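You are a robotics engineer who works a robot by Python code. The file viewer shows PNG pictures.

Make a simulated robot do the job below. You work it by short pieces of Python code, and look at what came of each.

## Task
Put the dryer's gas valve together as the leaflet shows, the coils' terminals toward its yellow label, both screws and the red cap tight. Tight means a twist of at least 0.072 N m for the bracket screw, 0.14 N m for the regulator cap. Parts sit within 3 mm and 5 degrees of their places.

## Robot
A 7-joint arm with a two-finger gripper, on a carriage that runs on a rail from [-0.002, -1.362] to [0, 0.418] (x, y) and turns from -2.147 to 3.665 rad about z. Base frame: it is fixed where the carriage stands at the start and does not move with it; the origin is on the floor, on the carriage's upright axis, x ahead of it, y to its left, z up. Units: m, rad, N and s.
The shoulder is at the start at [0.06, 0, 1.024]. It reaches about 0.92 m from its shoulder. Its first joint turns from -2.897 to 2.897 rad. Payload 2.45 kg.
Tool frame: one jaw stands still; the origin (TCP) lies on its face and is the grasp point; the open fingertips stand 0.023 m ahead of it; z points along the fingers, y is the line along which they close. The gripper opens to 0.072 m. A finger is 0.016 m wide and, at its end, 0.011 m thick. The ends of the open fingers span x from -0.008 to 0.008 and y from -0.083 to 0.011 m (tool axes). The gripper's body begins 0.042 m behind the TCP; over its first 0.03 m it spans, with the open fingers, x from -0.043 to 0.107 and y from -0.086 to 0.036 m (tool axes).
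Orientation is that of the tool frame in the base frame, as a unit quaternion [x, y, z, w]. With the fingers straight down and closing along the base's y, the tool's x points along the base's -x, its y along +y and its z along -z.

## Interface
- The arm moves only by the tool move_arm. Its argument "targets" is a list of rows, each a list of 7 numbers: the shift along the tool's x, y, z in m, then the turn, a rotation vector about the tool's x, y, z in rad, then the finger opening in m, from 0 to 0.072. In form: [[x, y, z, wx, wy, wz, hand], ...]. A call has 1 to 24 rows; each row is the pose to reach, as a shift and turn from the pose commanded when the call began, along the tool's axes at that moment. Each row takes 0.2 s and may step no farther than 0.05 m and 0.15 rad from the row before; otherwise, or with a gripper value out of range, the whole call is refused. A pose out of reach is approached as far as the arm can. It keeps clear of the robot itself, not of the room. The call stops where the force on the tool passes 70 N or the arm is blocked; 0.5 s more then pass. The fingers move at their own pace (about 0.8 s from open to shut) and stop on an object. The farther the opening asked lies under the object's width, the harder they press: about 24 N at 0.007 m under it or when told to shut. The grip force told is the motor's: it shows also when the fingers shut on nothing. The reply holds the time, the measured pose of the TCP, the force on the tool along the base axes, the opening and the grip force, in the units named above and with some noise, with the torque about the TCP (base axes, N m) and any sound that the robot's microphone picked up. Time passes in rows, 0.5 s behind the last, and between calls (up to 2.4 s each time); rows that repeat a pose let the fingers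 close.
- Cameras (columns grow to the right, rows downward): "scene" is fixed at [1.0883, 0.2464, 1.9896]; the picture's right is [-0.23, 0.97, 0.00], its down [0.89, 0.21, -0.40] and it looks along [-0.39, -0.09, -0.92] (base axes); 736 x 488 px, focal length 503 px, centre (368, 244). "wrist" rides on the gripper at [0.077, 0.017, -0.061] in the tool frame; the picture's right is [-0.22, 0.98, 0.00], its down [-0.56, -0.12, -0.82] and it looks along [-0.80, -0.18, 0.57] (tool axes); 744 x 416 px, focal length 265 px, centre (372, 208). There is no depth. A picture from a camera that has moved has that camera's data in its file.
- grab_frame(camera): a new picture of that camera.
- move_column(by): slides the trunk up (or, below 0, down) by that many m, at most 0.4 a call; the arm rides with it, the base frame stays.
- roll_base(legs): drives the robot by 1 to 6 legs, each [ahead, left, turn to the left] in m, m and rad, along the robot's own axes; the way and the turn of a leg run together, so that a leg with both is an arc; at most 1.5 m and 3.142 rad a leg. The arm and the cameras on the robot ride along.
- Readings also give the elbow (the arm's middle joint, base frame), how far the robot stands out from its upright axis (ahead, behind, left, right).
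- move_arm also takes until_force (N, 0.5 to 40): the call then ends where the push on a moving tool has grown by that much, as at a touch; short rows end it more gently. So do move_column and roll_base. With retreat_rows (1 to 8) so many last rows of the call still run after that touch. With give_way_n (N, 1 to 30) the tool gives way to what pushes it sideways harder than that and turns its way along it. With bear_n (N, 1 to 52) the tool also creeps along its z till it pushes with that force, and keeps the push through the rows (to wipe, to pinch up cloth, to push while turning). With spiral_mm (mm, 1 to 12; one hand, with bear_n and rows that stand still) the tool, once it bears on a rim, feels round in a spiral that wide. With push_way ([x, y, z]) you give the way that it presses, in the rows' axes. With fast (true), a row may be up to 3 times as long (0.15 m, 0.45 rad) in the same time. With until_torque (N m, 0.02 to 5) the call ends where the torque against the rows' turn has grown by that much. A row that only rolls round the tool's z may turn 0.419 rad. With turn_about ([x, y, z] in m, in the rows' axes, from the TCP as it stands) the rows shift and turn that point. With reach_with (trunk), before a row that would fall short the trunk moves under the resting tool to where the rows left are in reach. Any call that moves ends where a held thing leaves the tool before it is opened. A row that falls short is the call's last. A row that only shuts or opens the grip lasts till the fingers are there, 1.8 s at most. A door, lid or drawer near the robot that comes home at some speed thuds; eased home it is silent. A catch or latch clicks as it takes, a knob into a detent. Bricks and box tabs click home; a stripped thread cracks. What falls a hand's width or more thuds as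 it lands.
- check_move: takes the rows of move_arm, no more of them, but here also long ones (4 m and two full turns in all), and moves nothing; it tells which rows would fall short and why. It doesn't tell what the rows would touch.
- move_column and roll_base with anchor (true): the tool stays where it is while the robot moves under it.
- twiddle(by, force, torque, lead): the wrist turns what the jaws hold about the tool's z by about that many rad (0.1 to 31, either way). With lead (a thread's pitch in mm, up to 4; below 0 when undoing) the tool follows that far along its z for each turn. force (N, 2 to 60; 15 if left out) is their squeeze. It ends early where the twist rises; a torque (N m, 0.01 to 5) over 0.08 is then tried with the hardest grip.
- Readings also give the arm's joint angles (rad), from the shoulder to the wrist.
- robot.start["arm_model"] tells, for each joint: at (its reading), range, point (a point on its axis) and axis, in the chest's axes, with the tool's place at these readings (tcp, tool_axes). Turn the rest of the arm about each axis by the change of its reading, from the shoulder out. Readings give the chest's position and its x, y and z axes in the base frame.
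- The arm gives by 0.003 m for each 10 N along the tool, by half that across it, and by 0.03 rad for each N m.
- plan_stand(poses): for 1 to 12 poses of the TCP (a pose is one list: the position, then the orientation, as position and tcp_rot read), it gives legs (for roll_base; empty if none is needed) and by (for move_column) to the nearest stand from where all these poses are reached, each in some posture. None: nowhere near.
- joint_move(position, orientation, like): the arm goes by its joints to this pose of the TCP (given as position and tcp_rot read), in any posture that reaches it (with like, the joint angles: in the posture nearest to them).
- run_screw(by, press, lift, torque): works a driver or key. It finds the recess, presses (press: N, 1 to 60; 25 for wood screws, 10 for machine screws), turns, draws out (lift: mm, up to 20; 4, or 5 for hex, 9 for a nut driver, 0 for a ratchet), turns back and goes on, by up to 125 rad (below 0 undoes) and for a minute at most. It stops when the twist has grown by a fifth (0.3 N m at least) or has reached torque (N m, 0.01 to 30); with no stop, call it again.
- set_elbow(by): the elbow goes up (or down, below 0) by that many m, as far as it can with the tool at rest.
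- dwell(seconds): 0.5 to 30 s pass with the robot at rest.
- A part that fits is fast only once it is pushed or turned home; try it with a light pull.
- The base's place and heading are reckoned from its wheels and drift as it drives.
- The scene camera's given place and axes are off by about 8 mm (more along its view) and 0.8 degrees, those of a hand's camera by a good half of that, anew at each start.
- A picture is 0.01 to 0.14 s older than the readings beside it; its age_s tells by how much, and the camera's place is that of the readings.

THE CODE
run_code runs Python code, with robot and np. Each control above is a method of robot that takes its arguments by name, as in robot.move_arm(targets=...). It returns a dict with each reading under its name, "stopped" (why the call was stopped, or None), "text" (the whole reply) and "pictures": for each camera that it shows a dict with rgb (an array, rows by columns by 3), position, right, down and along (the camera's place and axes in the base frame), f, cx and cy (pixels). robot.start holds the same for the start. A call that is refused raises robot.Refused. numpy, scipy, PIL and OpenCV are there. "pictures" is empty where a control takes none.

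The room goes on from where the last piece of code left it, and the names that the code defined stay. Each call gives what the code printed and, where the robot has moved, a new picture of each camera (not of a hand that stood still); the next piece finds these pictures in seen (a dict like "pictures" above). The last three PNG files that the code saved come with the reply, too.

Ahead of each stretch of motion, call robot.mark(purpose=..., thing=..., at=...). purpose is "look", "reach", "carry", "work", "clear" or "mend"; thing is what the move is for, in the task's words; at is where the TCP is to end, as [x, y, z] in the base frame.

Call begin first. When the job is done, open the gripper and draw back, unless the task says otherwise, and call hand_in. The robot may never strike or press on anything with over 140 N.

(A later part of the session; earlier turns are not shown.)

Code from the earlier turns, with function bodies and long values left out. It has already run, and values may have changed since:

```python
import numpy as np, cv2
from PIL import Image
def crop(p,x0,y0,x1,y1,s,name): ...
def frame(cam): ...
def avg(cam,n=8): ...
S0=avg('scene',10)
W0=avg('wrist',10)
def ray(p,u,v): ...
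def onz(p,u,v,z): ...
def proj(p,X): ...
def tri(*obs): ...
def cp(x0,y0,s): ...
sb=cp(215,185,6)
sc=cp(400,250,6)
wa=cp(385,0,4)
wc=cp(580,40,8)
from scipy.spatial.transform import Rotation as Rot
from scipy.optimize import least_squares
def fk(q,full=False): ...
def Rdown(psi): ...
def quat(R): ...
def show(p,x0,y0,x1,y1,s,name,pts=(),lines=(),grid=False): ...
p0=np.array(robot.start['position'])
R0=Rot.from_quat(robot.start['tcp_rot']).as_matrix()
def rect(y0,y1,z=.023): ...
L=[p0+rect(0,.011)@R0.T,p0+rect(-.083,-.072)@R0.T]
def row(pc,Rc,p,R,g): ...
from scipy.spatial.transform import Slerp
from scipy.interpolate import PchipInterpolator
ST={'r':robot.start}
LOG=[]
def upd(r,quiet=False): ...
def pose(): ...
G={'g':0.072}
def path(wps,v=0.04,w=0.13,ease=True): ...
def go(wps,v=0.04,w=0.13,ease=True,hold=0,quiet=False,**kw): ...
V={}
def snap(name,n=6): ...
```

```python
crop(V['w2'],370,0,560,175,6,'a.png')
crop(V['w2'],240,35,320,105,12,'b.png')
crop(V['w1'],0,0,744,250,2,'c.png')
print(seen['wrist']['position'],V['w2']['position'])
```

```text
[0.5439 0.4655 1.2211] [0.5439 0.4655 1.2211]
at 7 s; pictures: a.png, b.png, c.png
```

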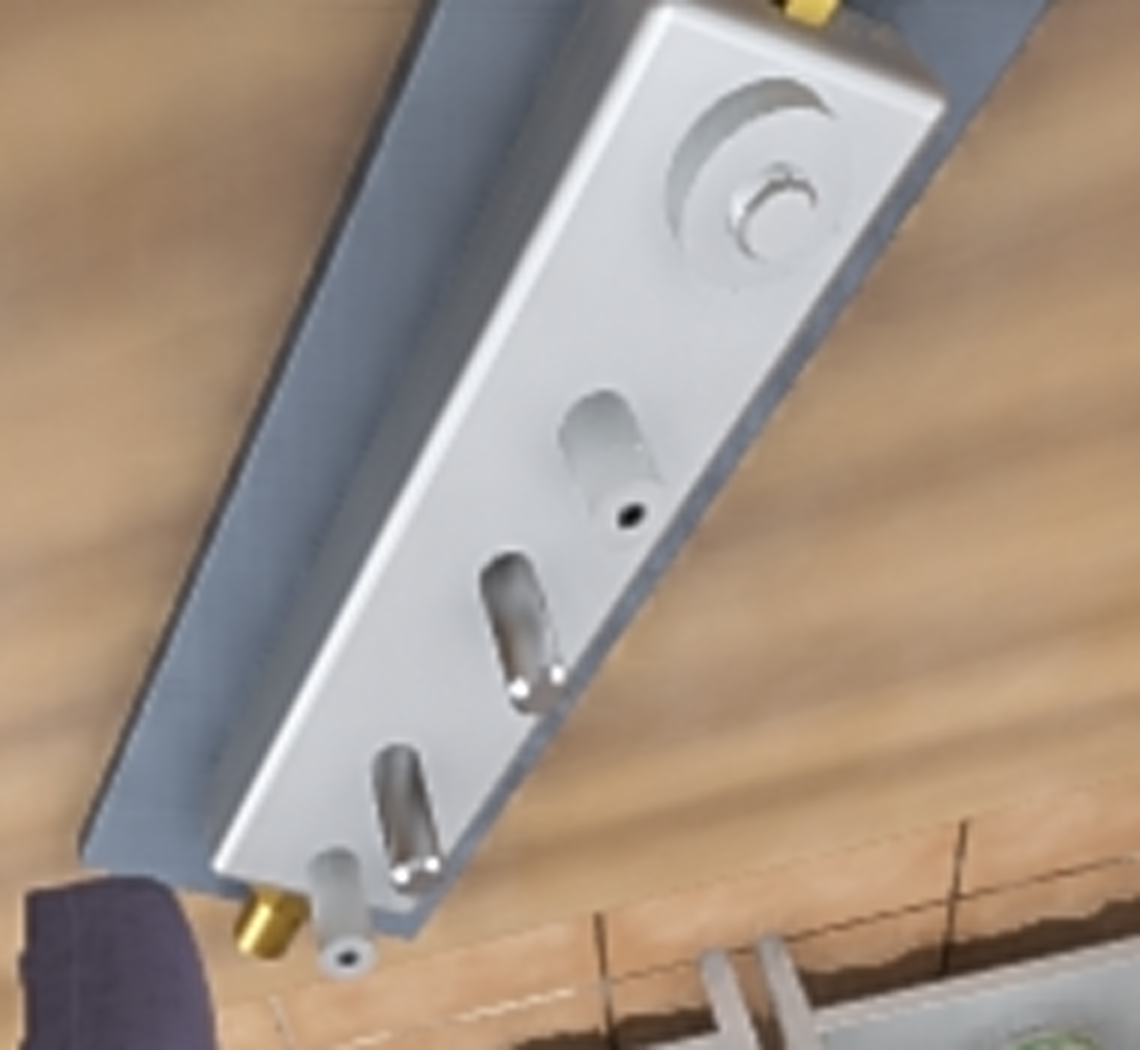

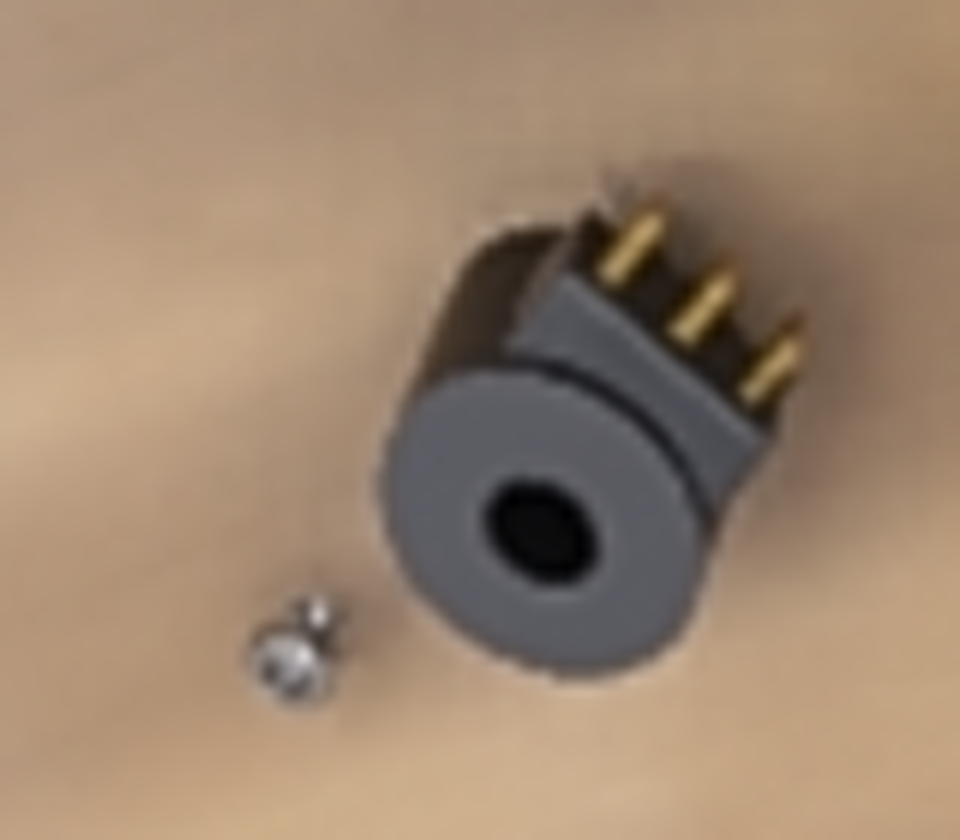

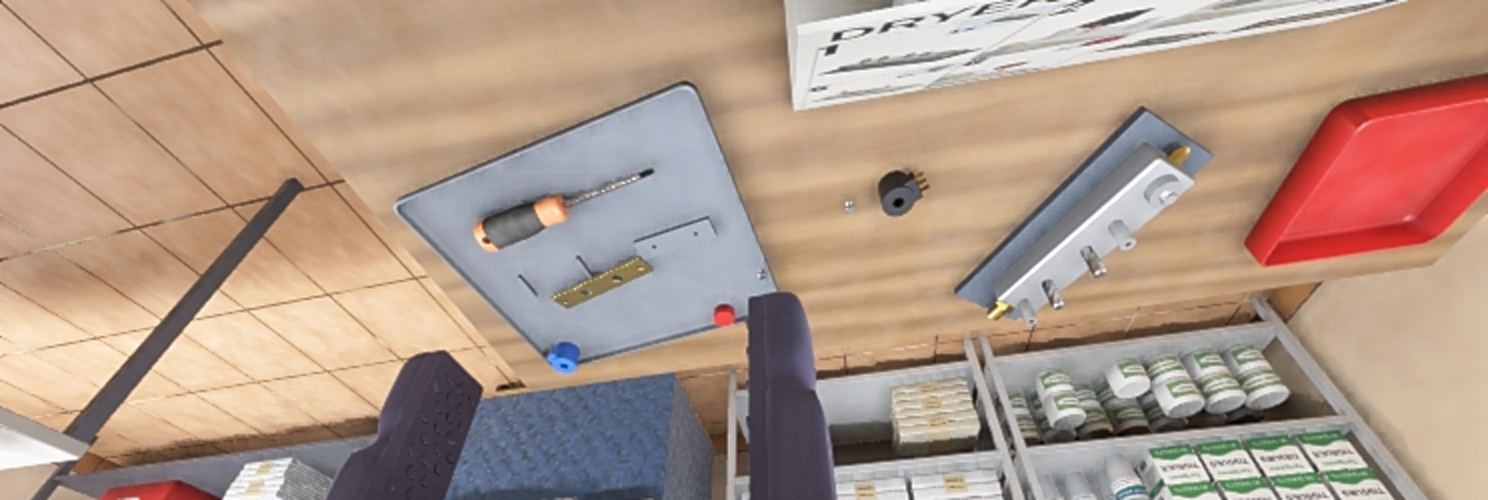

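```python
a2=cp(370,0,6); s9=cp(455,275,9)
for k,(a,b) in {'h1':(s9(388,611),a2(347,958)),'h2':(s9(721,311),a2(631,515)),'b1':(s9(240,587),a2(215,866)),'b3':(s9(932,269),a2(948,103)),'b4':(s9(773,114),a2(660,-2)),'p1':(s9(55,632),a2(88,860)),'p2':(s9(347,945),a2(414,939)),'stud':(s9(832,209),a2(783,228))}.items():
    X,e=tri((S0,*a),(V['w2'],*b)); print(k,X.round(4),e)
go([([0.70,0.535,1.05],Rdown(146),.072),([0.708,0.550,1.005],Rdown(143),.072)])
snap('w3')
crop(V['w3'],186,0,558,260,4,'a.png')
```

```text
h1 [0.8046 0.4481 0.9696] [array([-1.2, -0.4]), array([ 2., -0.])]
h2 [0.7177 0.5127 0.9718] [array([-1.7, -0.3]), array([ 3.7, -0.4])]
b1 [0.7979 0.4214 0.9364] [array([-0.6, -0.3]), array([ 1.1, -0. ])]
b3 [0.6858 0.5672 0.9432] [array([-2.2, -0.1]), array([ 5.8, -1.6])]
b4 [0.6559 0.526  0.946 ] [array([-1.9, -0.4]), array([ 5.2, -1.2])]
p1 [0.8109 0.3857 0.9063] [array([-0.2, -0.1]), array([ 0.4, -0. ])]
p2 [0.8678 0.4615 0.9076] [array([-1.2, -0.4]), array([ 1.6, -0. ])]
stud [0.6841 0.5376 0.9641] [array([-1.7, -0.2]), array([ 4.4, -0.9])]
p=[0.7108 0.5507 1.0056] psi=143.3 z=[ 0.001  0.004 -1.   ] | t: 8.9 | force: [0.7, 0.7, -0.4] | moment: [-0.01, -0.01, -0.01] | grip_width: 0.072 | grip_force: 0.1 | joint angles: [-0.295, 0.995, -0.178, 1.045, -0.197, 1.312, 0.408] | elbow: [0.4066, 0.5002, 1.2972] | joints allow a turn about the tool's z of: [3.84, -3.84] | trunk travel left (down, up): [-0.589, 0.001] | robot x, y, heading: [0.0024, 0.3991, 0.01]
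at 9 s; pictures: scene, wrist, a.png
```

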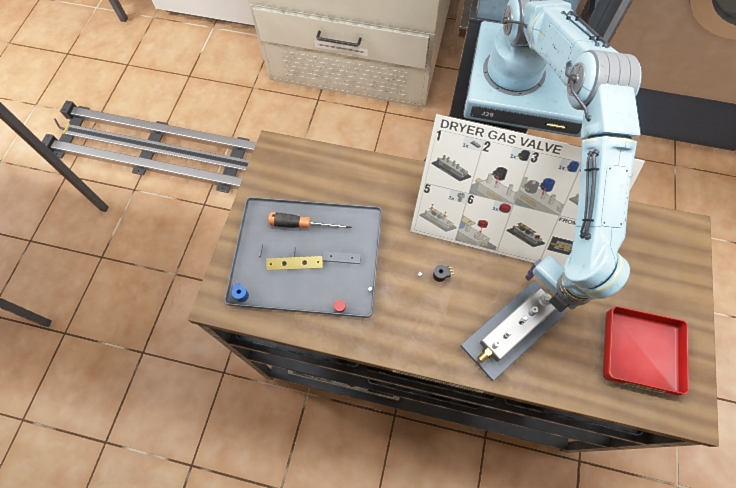

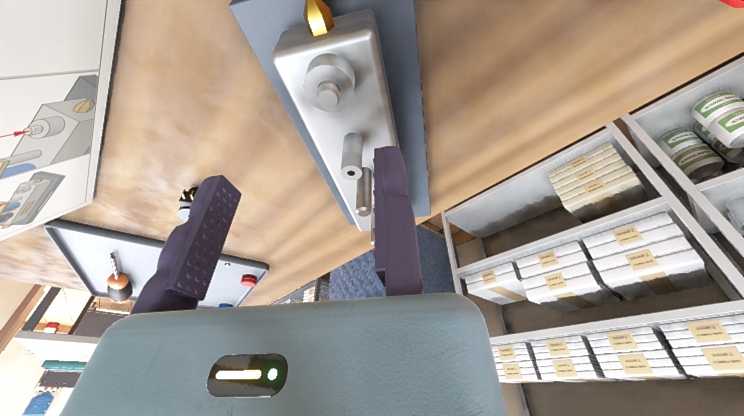

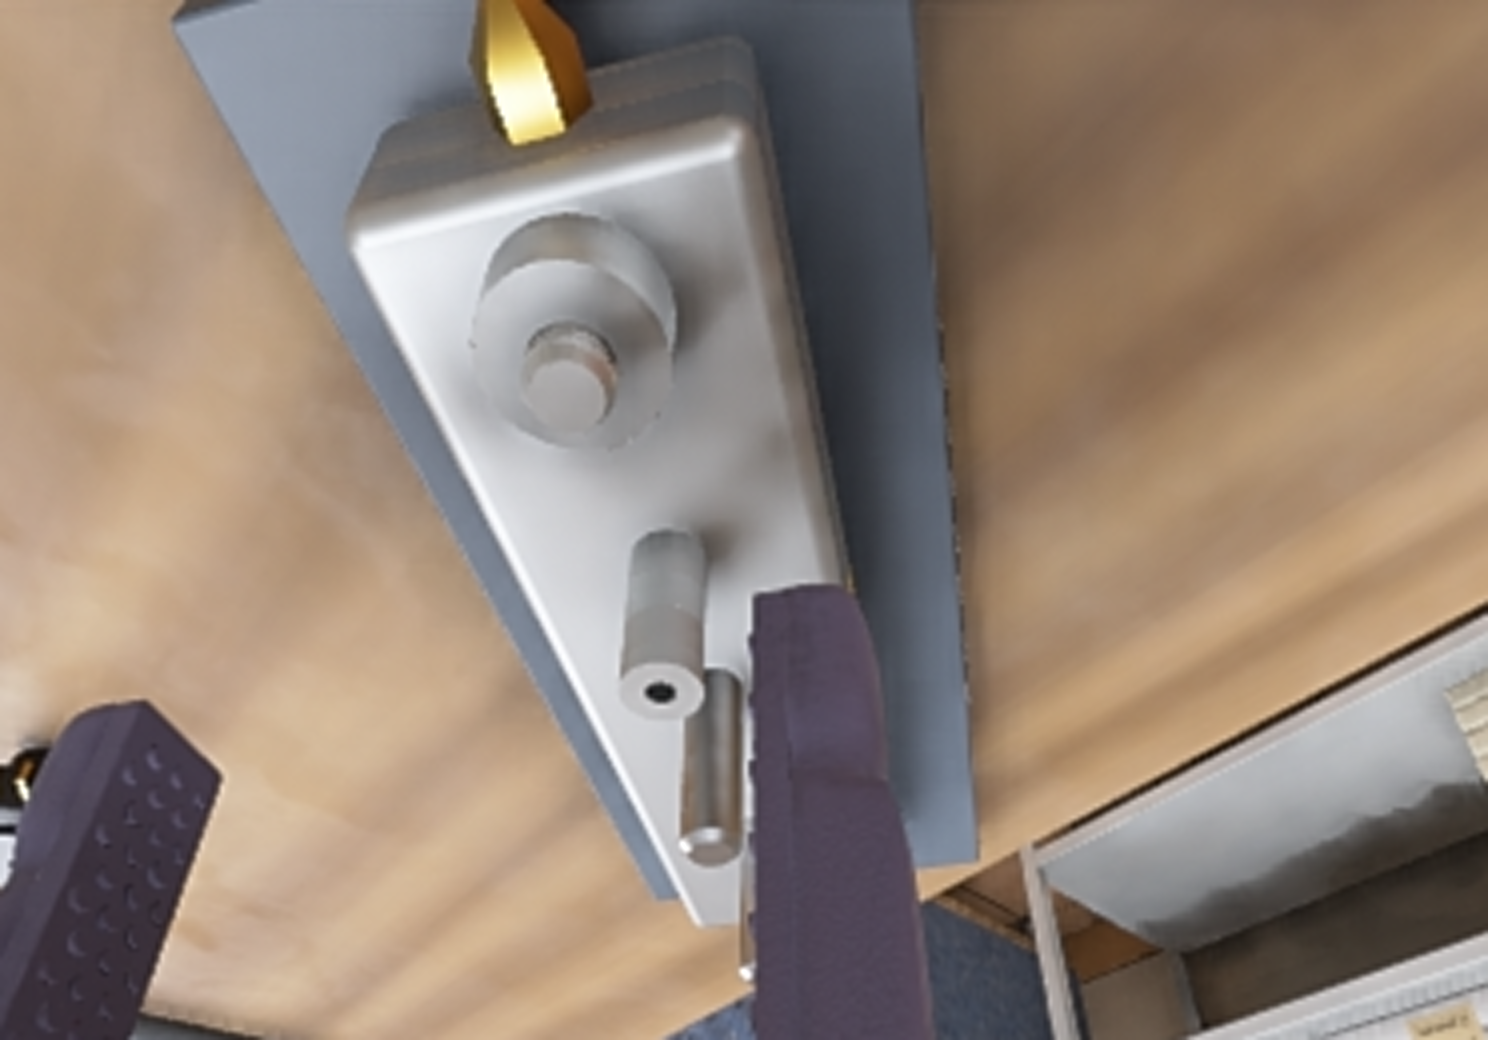

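```python
def fkw(r):
    pos,R=fk(r['joint angles']); C=np.array(r['chest axes']).T
    return np.array(r['chest position'])+C@pos, C@R
for r in [robot.start]+LOG:
    pf,Rf=fkw(r); Rm=Rot.from_quat(r['tcp_rot'])
    print((1e3*(np.array(r['position'])-pf)).round(1),(1e3*(Rm*Rot.from_matrix(Rf).inv()).as_rotvec()).round(1),r['tcp_rot'],r['chest position'],r['chest axes'][0])
for k,p in V.items():
    C=np.stack([p['right'],p['down'],p['along']],1)
    print(k,(p['tR'].T@(p['position']-p['tp'])).round(4),Rot.from_matrix(p['tR'].T@C).as_rotvec().round(4))
crop(V['w1'],380,0,620,180,6,'a.png')
crop(V['w1'],190,30,400,195,6,'b.png')
crop(V['w2'],0,60,280,235,5,'c.png')
```

```text
[ 0.1 -0.5 -0.3] [ 1.6 -0.3 -1. ] [0.0, 1.0, 0.001, 0.0] [-0.0003, -0.0001, 1.0243] [1.0, 0.0, 0.0]
[0.2 0.6 0.2] [ 2.1 -1.2  0. ] [0.0, 1.0, 0.001, 0.0] [0.0, -0.0, 1.1067] [1.0, 0.0, 0.0]
[-1.6  1.6 -0.7] [0.8 1.5 1.1] [-0.006, 1.0, 0.0, -0.001] [0.002, 0.3969, 1.1069] [0.9999, 0.0126, -0.0001]
[-1.2  0.  -0.2] [-1.2  1.3  1.3] [0.07, 0.998, -0.001, 0.002] [0.0017, 0.3973, 1.107] [0.9999, 0.0126, 0.0002]
[-1.   0.9 -0.2] [-0.3 -0.3  0.2] [0.315, 0.949, 0.002, 0.0] [0.0018, 0.3974, 1.107] [0.9999, 0.0126, 0.0001]
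w0 [ 0.0776  0.0185 -0.062 ] [-0.6804 -0.8552  1.6346]
w1 [ 0.078   0.0167 -0.0626] [-0.685  -0.8523  1.6333]
w2 [ 0.0775  0.0158 -0.0615] [-0.6831 -0.8508  1.6371]
w3 [ 0.0784  0.0161 -0.061 ] [-0.6815 -0.8484  1.636 ]
at 9 s; pictures: a.png, b.png, c.png
```

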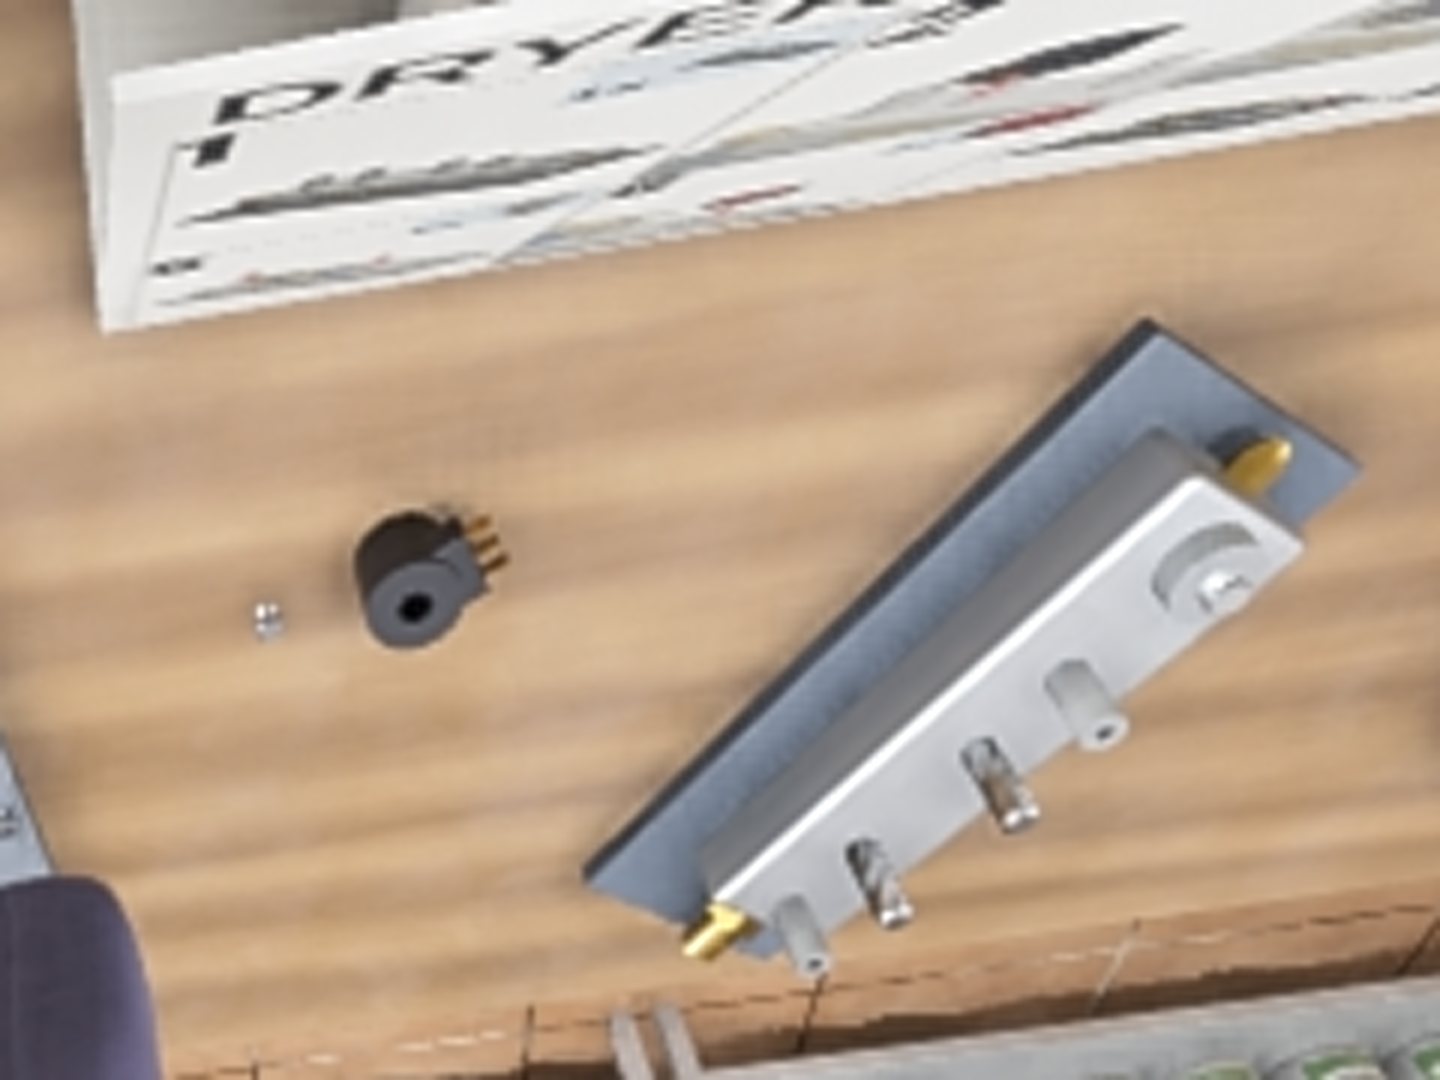

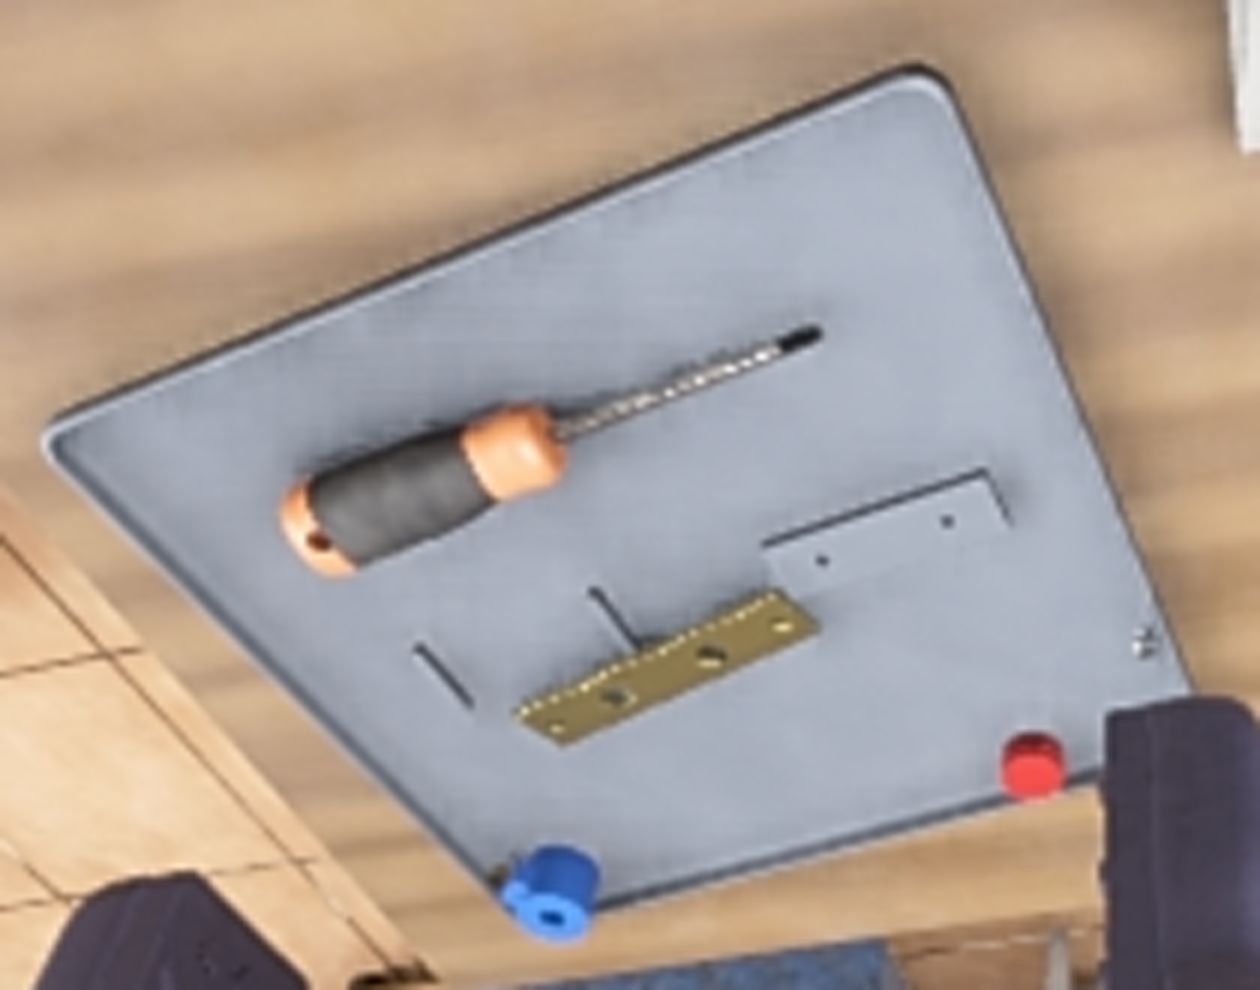

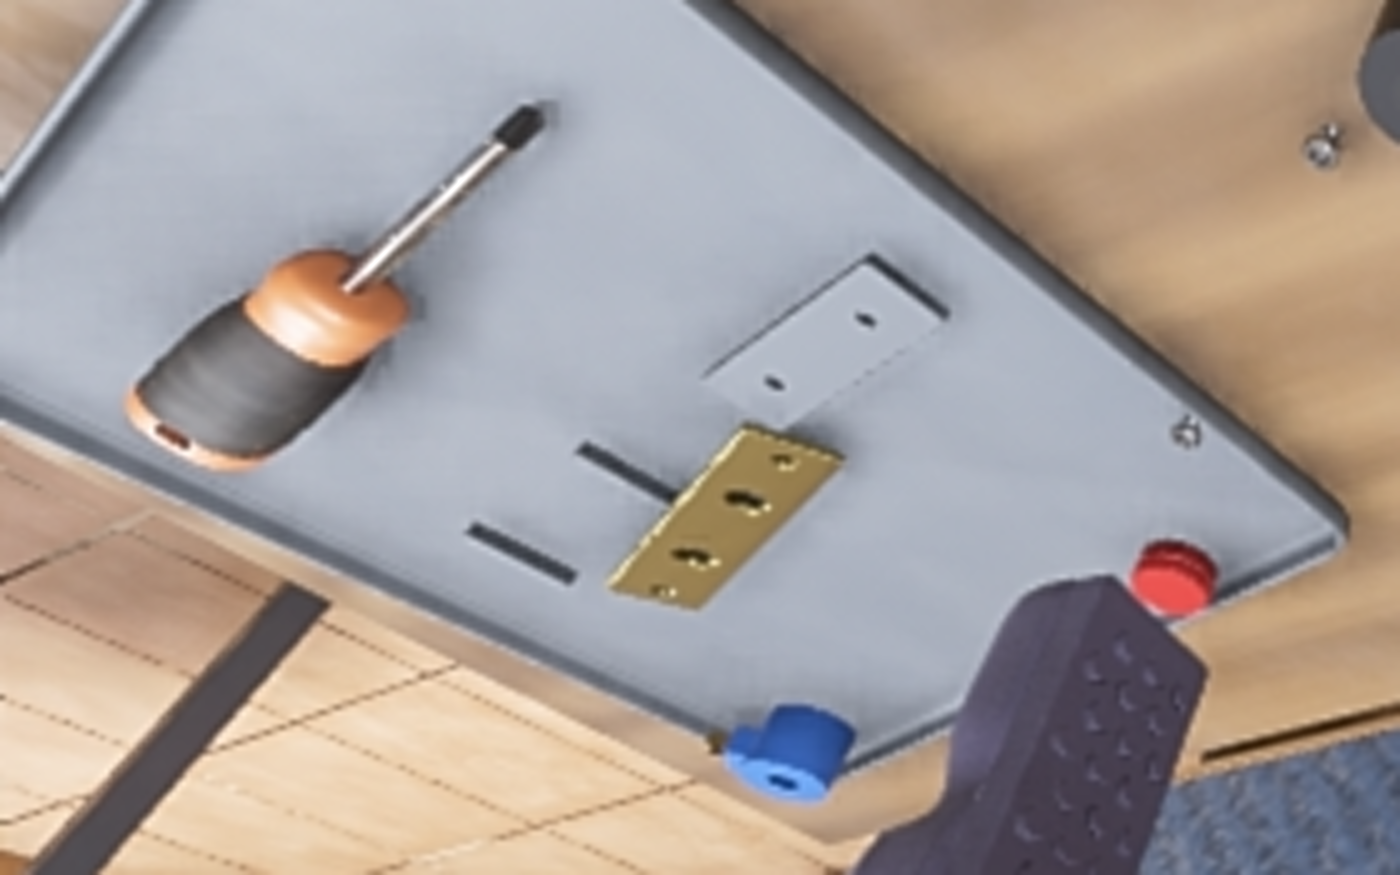

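```python
def Cm(p): 
    C=np.stack([p['right'],p['down'],p['along']],1); return Rot.from_matrix(C).as_matrix()
for k,r in zip(['w0','w1','w2','w3'],[robot.start,LOG[1],LOG[2],LOG[3]]):
    p=V[k]; p['r']={a:b for a,b in r.items() if a!='pictures'}; pf,Rf=fkw(r)
    print(k,(Rf.T@(p['position']-pf)).round(4),Rot.from_matrix(Rf.T@Cm(p)).as_rotvec().round(4))
V['w0']['stand']=0
for k in ('w1','w2','w3'): V[k]['stand']=1
OBS=[]  # (view,point,u,v,sigma)
def ob(view,f,d,s=0.5):
    for k,xy in d.items(): OBS.append((view,k,*f(*xy[:2]),xy[2] if len(xy)>2 else s))
ob('S',sb,{'hang':(350,182),'gh1':(696,427),'gh2':(822,437),'br_s1':(335,474),'br_b1':(415,470),'br_b2':(538,465),'br_s2':(618,462),'blue':(143,640),'cap':(748,722),'scr1':(930,623)},.35)
ob('S',sc,{'scr2':(120,144),'black':(246,126)},.35)
ob('S',s9,{'h1':(388,611),'h2':(721,311),'p1':(55,628),'p2':(349,945),'p3':(1008,330),'p4':(715,43)},.35)
ob('S',cp(400,105,5),{'ltl':(182,44),'lbl':(53,630)},.6)
ob('w0',wa,{'hang':(265,437),'gh1':(621,451),'gh2':(751,415),'br_s1':(303,595),'br_b1':(369,572),'br_b2':(474,533),'br_s2':(548,505),'blue':(226,747),'cap':(670,628),'scr1':(843,523,1)})
ob('w0',wc,{'scr2':(842,372,1),'black':(1238,324),'p1':(1005,812,1)})
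ob('w1',cp(380,0,6),{'ltl':(113,74,1),'lbl':(103,334,1),'scr2':(268,625),'black':(413,607),'h1':(814,963),'h2':(1104,733),'p1':(586,884),'p4':(1157,333),'p3':(1362,470)})
ob('w1',cp(190,30,6),{'hang':(319,541),'gh1':(823,560),'gh2':(948,521),'br_s1':(556,727),'br_b1':(616,697),'br_b2':(711,657),'br_s2':(781,624),'blue':(552,917),'cap':(1033,775),'scr1':(1145,646,1)})
ob('w2',cp(0,60,5),{'hang':(173,437),'gh1':(774,383),'gh2':(865,319),'br_s1':(663,591),'br_b1':(694,557),'br_b2':(746,501),'br_s2':(785,460),'blue':(782,780),'cap':(1173,590),'scr1':(1186,435,1)})
ob('w2',cp(240,35,12),{'scr2':(288,668),'black':(543,530)})
ob('w2',a2,{'h1':(347,958),'h2':(631,515),'p1':(84,862),'p2':(414,939),'stud':(783,228,1),'s2':(540,692,1),'s1':(416,874,1)})
a3=cp(186,0,4)
ob('w3',a3,{'h2':(660,691),'p2':(978,860),'p4':(178,24),'stud':(567,396,1),'s2':(711,848),'p1':(657,900,1)})
# nominal mount
MT0=np.array([0.0775,0.017,-0.0615]); MR0=Rot.from_rotvec([-0.6825,-0.8517,1.6352]).as_matrix()
def toolpose(p):
    pf,Rf=fkw(p['r']); Rc=Cm(p)@MR0.T; pc=p['position']-Rc@MT0
    R=Rot.from_matrix([p['tR'],Rf,Rc]).mean([1,1,2]).as_matrix()
    return (p['tp']+0.5*pf+2*pc)/3.5,R
CAL={}
FING=[]  # (tool point,u,v,sigma)
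fb=cp(150,120,4)
FING+= [([.008,-.072,.023],*fb(289,220),3),([-.008,-.072,.023],*fb(366,294),3),([.008,0,.023],*fb(897,116),3)]
def BA(verbose=True,freef=False,extra=None):
    views=sorted({o[0] for o in OBS if o[0]!='S'}); names=sorted({o[1] for o in OBS}); stands=sorted({V[v]['stand'] for v in views})
    TP={v:toolpose(V[v]) for v in views}
    X0=[]
    for n in names:
        if n in CAL.get('X',{}): X0.append(CAL['X'][n]); continue
        oo=[(S0 if o[0]=='S' else V[o[0]],o[2],o[3]) for o in OBS if o[1]==n]
        X0.append(tri(*oo)[0] if len(oo)>1 else onz(*oo[0],.95))
    X0=np.array(X0)
    nv,ns=len(views),len(stands)
    def unpack(x):
        cams={}
        cams['S']=(S0['position']+x[0:3],Rot.from_rotvec(x[3:6]).as_matrix()@Cm(S0),S0['f'])
        mt=MT0+x[6:9]; mr=Rot.from_rotvec(x[9:12]).as_matrix()@MR0; f=264.9*(1+x[12])
        so=x[13:13+3*ns].reshape(-1,3); vo=x[13+3*ns:13+3*ns+6*nv].reshape(-1,6); X=x[13+3*ns+6*nv:].reshape(-1,3)
        for i,v in enumerate(views):
            p,R=TP[v]; p=p+vo[i,:3]; R=Rot.from_rotvec(vo[i,3:]).as_matrix()@R
            s=so[stands.index(V[v]['stand'])]; Z=Rot.from_rotvec([0,0,s[2]]).as_matrix(); c=np.array(V[v]['r']['chest position'])
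            p=c+Z@(p-c)+[s[0],s[1],0]; R=Z@R
            cams[v]=(p+R@mt,R@mr,f)
        return cams,mt,mr,f,so,vo,X
    idx={v:[o for o in OBS if o[0]==v] for v in ['S']+views}
    arr={v:(np.array([names.index(o[1]) for o in l]),np.array([o[2:4] for o in l]),np.array([o[4] for o in l])) for v,l in idx.items()}
    def res(x,det=False):
        cams,mt,mr,f,so,vo,X=unpack(x); out=[];D={}
        for v,(ii,uv,s) in arr.items():
            c,C,ff=cams[v]; d=(X[ii]-c)@C; e=ff*d[:,:2]/d[:,2:]+([368,244] if v=='S' else [372,208])-0.5-uv
            D[v]=e; out.append((e/s[:,None]).ravel())
        fe=[]
        for t,u,v_,s in FING:
            d=(np.array(t)-mt)@mr; e=f*d[:2]/d[2]+[371.5,207.5]-np.array([u,v_]); fe.append(e); out.append(e/s)
        if det: return D,fe
        out+= [x[0:3]/.008,x[3:6]/.012,x[6:9]/.005,x[9:12]/.008,[x[12]/(.02 if freef else 1e-4)],(so/np.array([[1e-5]*3 if s==1 else [.001,.004,.003] for s in stands])).ravel(),(vo/([.0004]*3+[.001]*3)).ravel(),(X-X0).ravel()/0.3]
        if extra: out.append(extra(dict(zip(names,X))))
        return np.concatenate(out)
    x0=np.r_[np.zeros(13+3*ns+6*nv),X0.ravel()]
    s=least_squares(res,x0,x_scale=1e-3,loss='soft_l1',f_scale=2)
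    cams,mt,mr,f,so,vo,X=unpack(s.x); sd=np.sqrt(np.diag(np.linalg.inv(s.jac.T@s.jac)))
    CAL.update(cams=cams,mt=mt,mr=mr,f=f,X=dict(zip(names,X)),so=dict(zip(stands,so)))
    print('cost',s.cost.round(1),'n',2*len(OBS),'scene',(s.x[:6]*1e3).round(1),'mount',(s.x[6:13]*1e3).round(1),'sd',(sd[6:13]*1e3).round(1),'stands',(so*1e3).round(1).tolist())
    if verbose:
        D,fe=res(s.x,True)
        for v in D: print(v,'rms',np.sqrt((D[v]**2).mean()).round(2),[(o[1],e.round(1).tolist()) for o,e in zip(idx[v],D[v]) if abs(e).max()>.9])
        print('fing',np.round(fe,1).tolist())
        for n,x_,e in zip(names,X,sd[13+3*ns+6*nv:].reshape(-1,3)): print(n,x_.round(4),(e*1e3).round(1))
BA(False,True);BA()
```

```text
w0 [ 0.0775  0.018  -0.0617] [-0.6815 -0.8546  1.6363]
w1 [ 0.0795  0.0182 -0.0621] [-0.6847 -0.8501  1.6331]
w2 [ 0.0786  0.0157 -0.0614] [-0.6816 -0.8505  1.6355]
w3 [ 0.0798  0.0162 -0.0608] [-0.6819 -0.8487  1.6357]
cost 10.4 n 154 scene [  2.4   1.9   1.9 -11.   -6.4  -4.1] mount [ 4.2 -0.6  0.9  0.   4.4  3.1 -0. ] sd [1.6 1.2 1.6 2.  3.2 2.1 4.3] stands [[-0.1, 0.6, -0.1], [0.0, -0.0, 0.0]]
cost 10.4 n 154 scene [  2.4   1.9   1.9 -11.   -6.4  -4.1] mount [ 4.2 -0.6  0.9 -0.   4.5  3.1 -0. ] sd [1.5 1.2 1.5 1.9 3.2 2.  0.1] stands [[-0.1, 0.6, -0.1], [0.0, -0.0, 0.0]]
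S rms 0.13 []
w0 rms 0.17 []
w1 rms 0.16 []
w2 rms 0.21 []
w3 rms 0.22 []
fing [[-0.9, -0.8], [0.9, 1.5], [-1.4, -0.8]]
black [0.6644 0.3063 0.9086] [1.1 1.4 1.8]
blue [ 0.8168 -0.1281  0.9127] [1.7 1.5 2.5]
br_b1 [ 0.7214 -0.0546  0.8915] [1.6 1.4 2.2]
br_b2 [ 0.7086 -0.0083  0.8917] [1.5 1.4 2.1]
br_s1 [ 0.7301 -0.0851  0.8914] [1.6 1.5 2.3]
br_s2 [0.7001 0.0224 0.8911] [1.5 1.4 2.1]
cap [0.7926 0.0992 0.8958] [1.4 1.4 2.2]
gh1 [0.6776 0.0479 0.8889] [1.4 1.4 2. ]
gh2 [0.6706 0.0972 0.8889] [1.4 1.4 2. ]
h1 [0.8121 0.4456 0.955 ] [1.2 1.4 2. ]
h2 [0.7232 0.5128 0.9543] [0.9 1.4 1.6]
hang [ 0.6162 -0.1099  0.9149] [1.6 1.5 2.1]
lbl [0.5697 0.2183 0.8849] [1.7 1.7 3.1]
ltl [0.4171 0.2256 1.143 ] [1.4 1.4 2.1]
p1 [0.8176 0.3803 0.8909] [1.1 1.4 2. ]
p2 [0.8766 0.4594 0.8917] [1.1 1.5 1.9]
p3 [0.6899 0.5993 0.8909] [1.2 1.7 2.3]
p4 [0.6311 0.5205 0.891 ] [1.  1.5 1.8]
s1 [0.8001 0.4641 0.9468] [207.    2.5 217.1]
s2 [0.749  0.4933 0.9618] [1.2 1.7 1.8]
scr1 [0.7379 0.1568 0.8935] [1.4 1.4 2.3]
scr2 [0.675  0.2609 0.8897] [1.2 1.4 1.9]
stud [0.688  0.5395 0.9444] [1.  1.5 2. ]
at 9 s; pictures: none, as the robot has not moved
```

```python
def mk(rgb,c,C,f,cx,cy): return dict(rgb=rgb,position=c,right=C[:,0],down=C[:,1],along=C[:,2],f=f,cx=cx,cy=cy)
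def cam(name):
    p=V[name]; tp,R=toolpose(p); d=mk(p['rgb'],tp+R@CAL['mt'],R@CAL['mr'],CAL['f'],371.5,207.5); d['tp']=tp; d['tR']=R; return d
def bcam(name):
    c,C,f=CAL['cams'][name]; return mk(V[name]['rgb'],c,C,f,371.5,207.5)
def tcam(name): return mk(V[name]['rgb'],CAL['mt'],CAL['mr'],CAL['f'],371.5,207.5)
def scam(rgb=None):
    c,C,f=CAL['cams']['S']; return mk(avg('scene',6)['rgb'] if rgb is None else rgb,c,C,f,367.5,243.5)
def circ(c,r,n=40): 
    t=np.linspace(0,2*np.pi,n+1); return np.array(c)+np.stack([r*np.cos(t),r*np.sin(t),0*t],1)
def box(u0,u1,v0,v1,z): return np.array([[u0,v0,z],[u1,v0,z],[u1,v1,z],[u0,v1,z],[u0,v0,z]])
VP=np.array([0.7538,0.4899,143.1])
def v2w(X,vp=None):
    vp=VP if vp is None else vp
    return Rot.from_euler('z',vp[2],degrees=True).apply(X)+[vp[0],vp[1],0]
def w2v(X,vp=None):
    vp=VP if vp is None else vp
    return Rot.from_euler('z',-vp[2],degrees=True).apply(np.array(X)-[vp[0],vp[1],0])
for n in ('h1','h2','s2','stud','p1','p2','p3','p4'): print(n,w2v(CAL['X'][n]).round(4))
zb=.9265
def vmodel():
    L=[box(-.1166,.1166,-.0493,.0493,.891),box(-.084,.104,-.026,.026,zb)]
    for u in (-.0733,.0382): L+=[circ([u,0,.9545],.006),circ([u,0,zb],.006)]
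    for u in (-.0415,.0062): L+=[circ([u,0,.962],.0047),circ([u,0,zb],.0047)]
    L+=[circ([.0823,0,.9444],.0055),circ([.0823,0,zb],.014),circ([.0823,0,.9365],.014)]
    return L
show(bcam('w3'),186,0,558,260,4,'a.png',lines=[v2w(l) for l in vmodel()])
show(bcam('w2'),370,0,560,175,6,'b.png',lines=[v2w(l) for l in vmodel()])
```

```text
h1 [-7.33e-02  4.00e-04  9.55e-01]
h2 [3.820e-02 1.000e-04 9.543e-01]
s2 [5.800e-03 1.000e-04 9.618e-01]
stud [ 8.230e-02 -2.000e-04  9.444e-01]
p1 [-0.1168  0.0494  0.8909]
p2 [-0.1165 -0.0493  0.8917]
p3 [ 0.1168 -0.0491  0.8909]
p4 [0.1165 0.0492 0.891 ]
at 9 s; pictures: a.png, b.png
```

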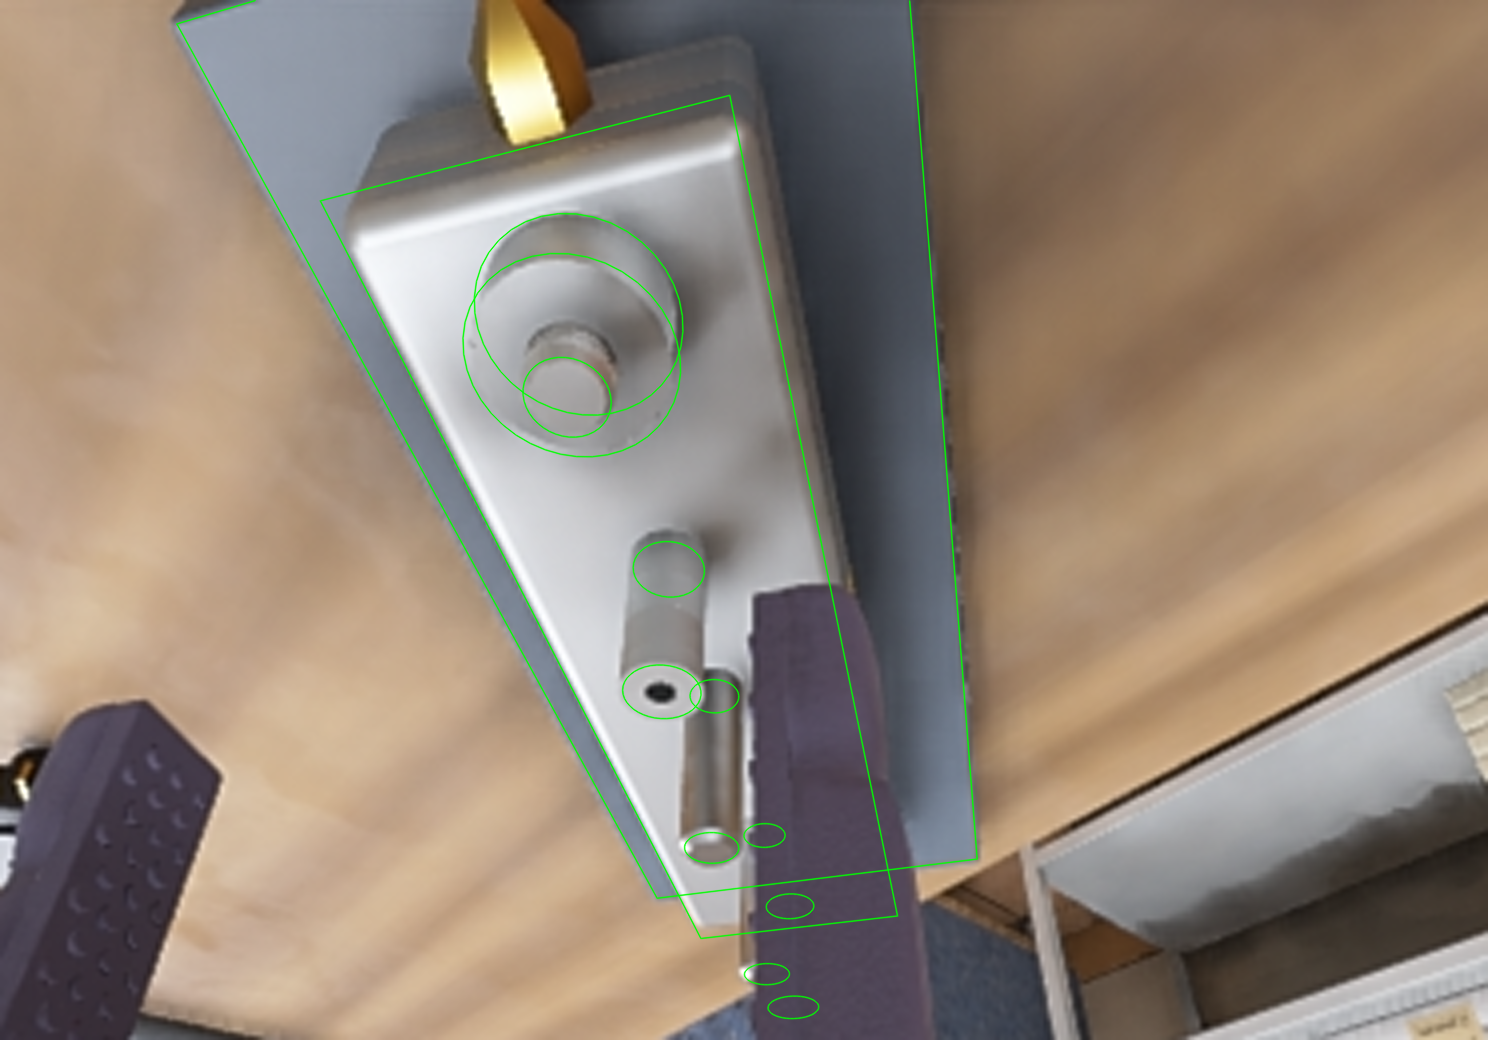

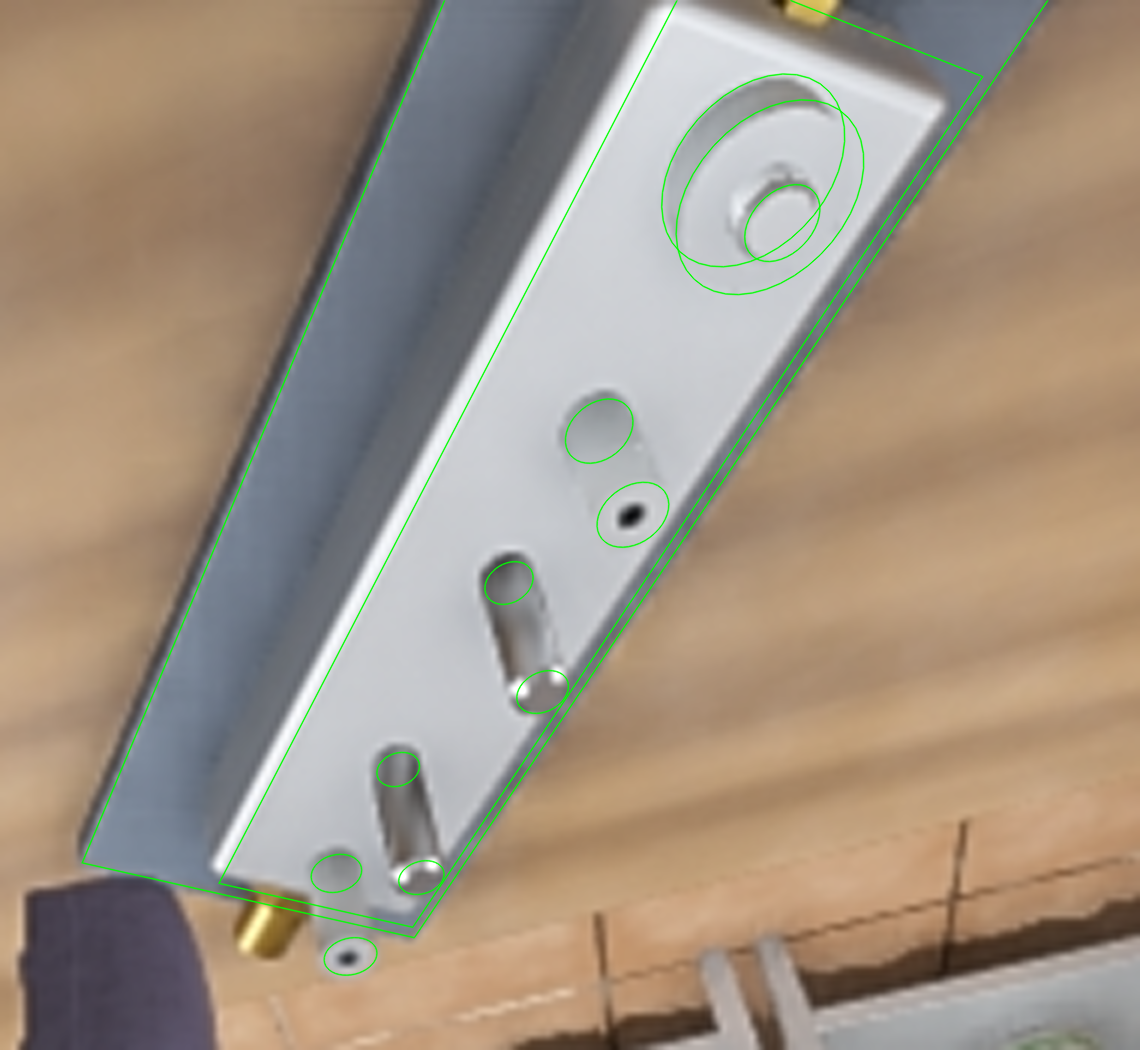

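```python
zb=.924
def pose():
    r=ST['r']
    if ST.get('fr') is r: return ST['fp']
    return np.array(r['position']),Rot.from_quat(r['tcp_rot']).as_matrix()
STAND=[1]
def snap(name,n=6):
    p=avg('wrist',n); r=ST['r']; p['tp']=np.array(r['position']); p['tR']=Rot.from_quat(r['tcp_rot']).as_matrix()
    p['r']={a:b for a,b in r.items() if a!='pictures'}; p['stand']=STAND[0]; V[name]=p
    ST['fr']=r; ST['fp']=toolpose(p); return cam(name)
ST['fr']=ST['r']; ST['fp']=toolpose(V['w3'])
VP0=VP.copy()
Rg=Rdown(143.1)
robot.mark(purpose='reach',thing='gas valve body',at=v2w([.05,-.026,.93]).round(4).tolist())
r=go([(v2w([.05,-.032,.97]),Rg,.072),(v2w([.05,-.031,.930]),Rg,.070)],v=.02)
c=snap('w4')
show(c,186,0,558,290,4,'a.png',lines=[v2w(l) for l in vmodel()])
print(w2v(pose()[0]))
```

```text
p=[0.7317 0.5461 0.9299] psi=142.8 z=[ 0.001 -0.004 -1.   ] | t: 10.5 | force: [0.1, 0.8, 0.0] | moment: [0.01, 0.01, -0.01] | grip_width: 0.072 | grip_force: 0.0 | joint angles: [-0.274, 1.154, -0.171, 0.939, -0.171, 1.248, 0.435] | elbow: [0.4311, 0.5011, 1.2354] | joints allow a turn about the tool's z of: [3.142, -3.84] | trunk travel left (down, up): [-0.589, 0.001] | robot x, y, heading: [0.0024, 0.3991, 0.01]
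[ 0.05117654 -0.03119128  0.93037153]
at 10 s; pictures: scene, wrist, a.png
```

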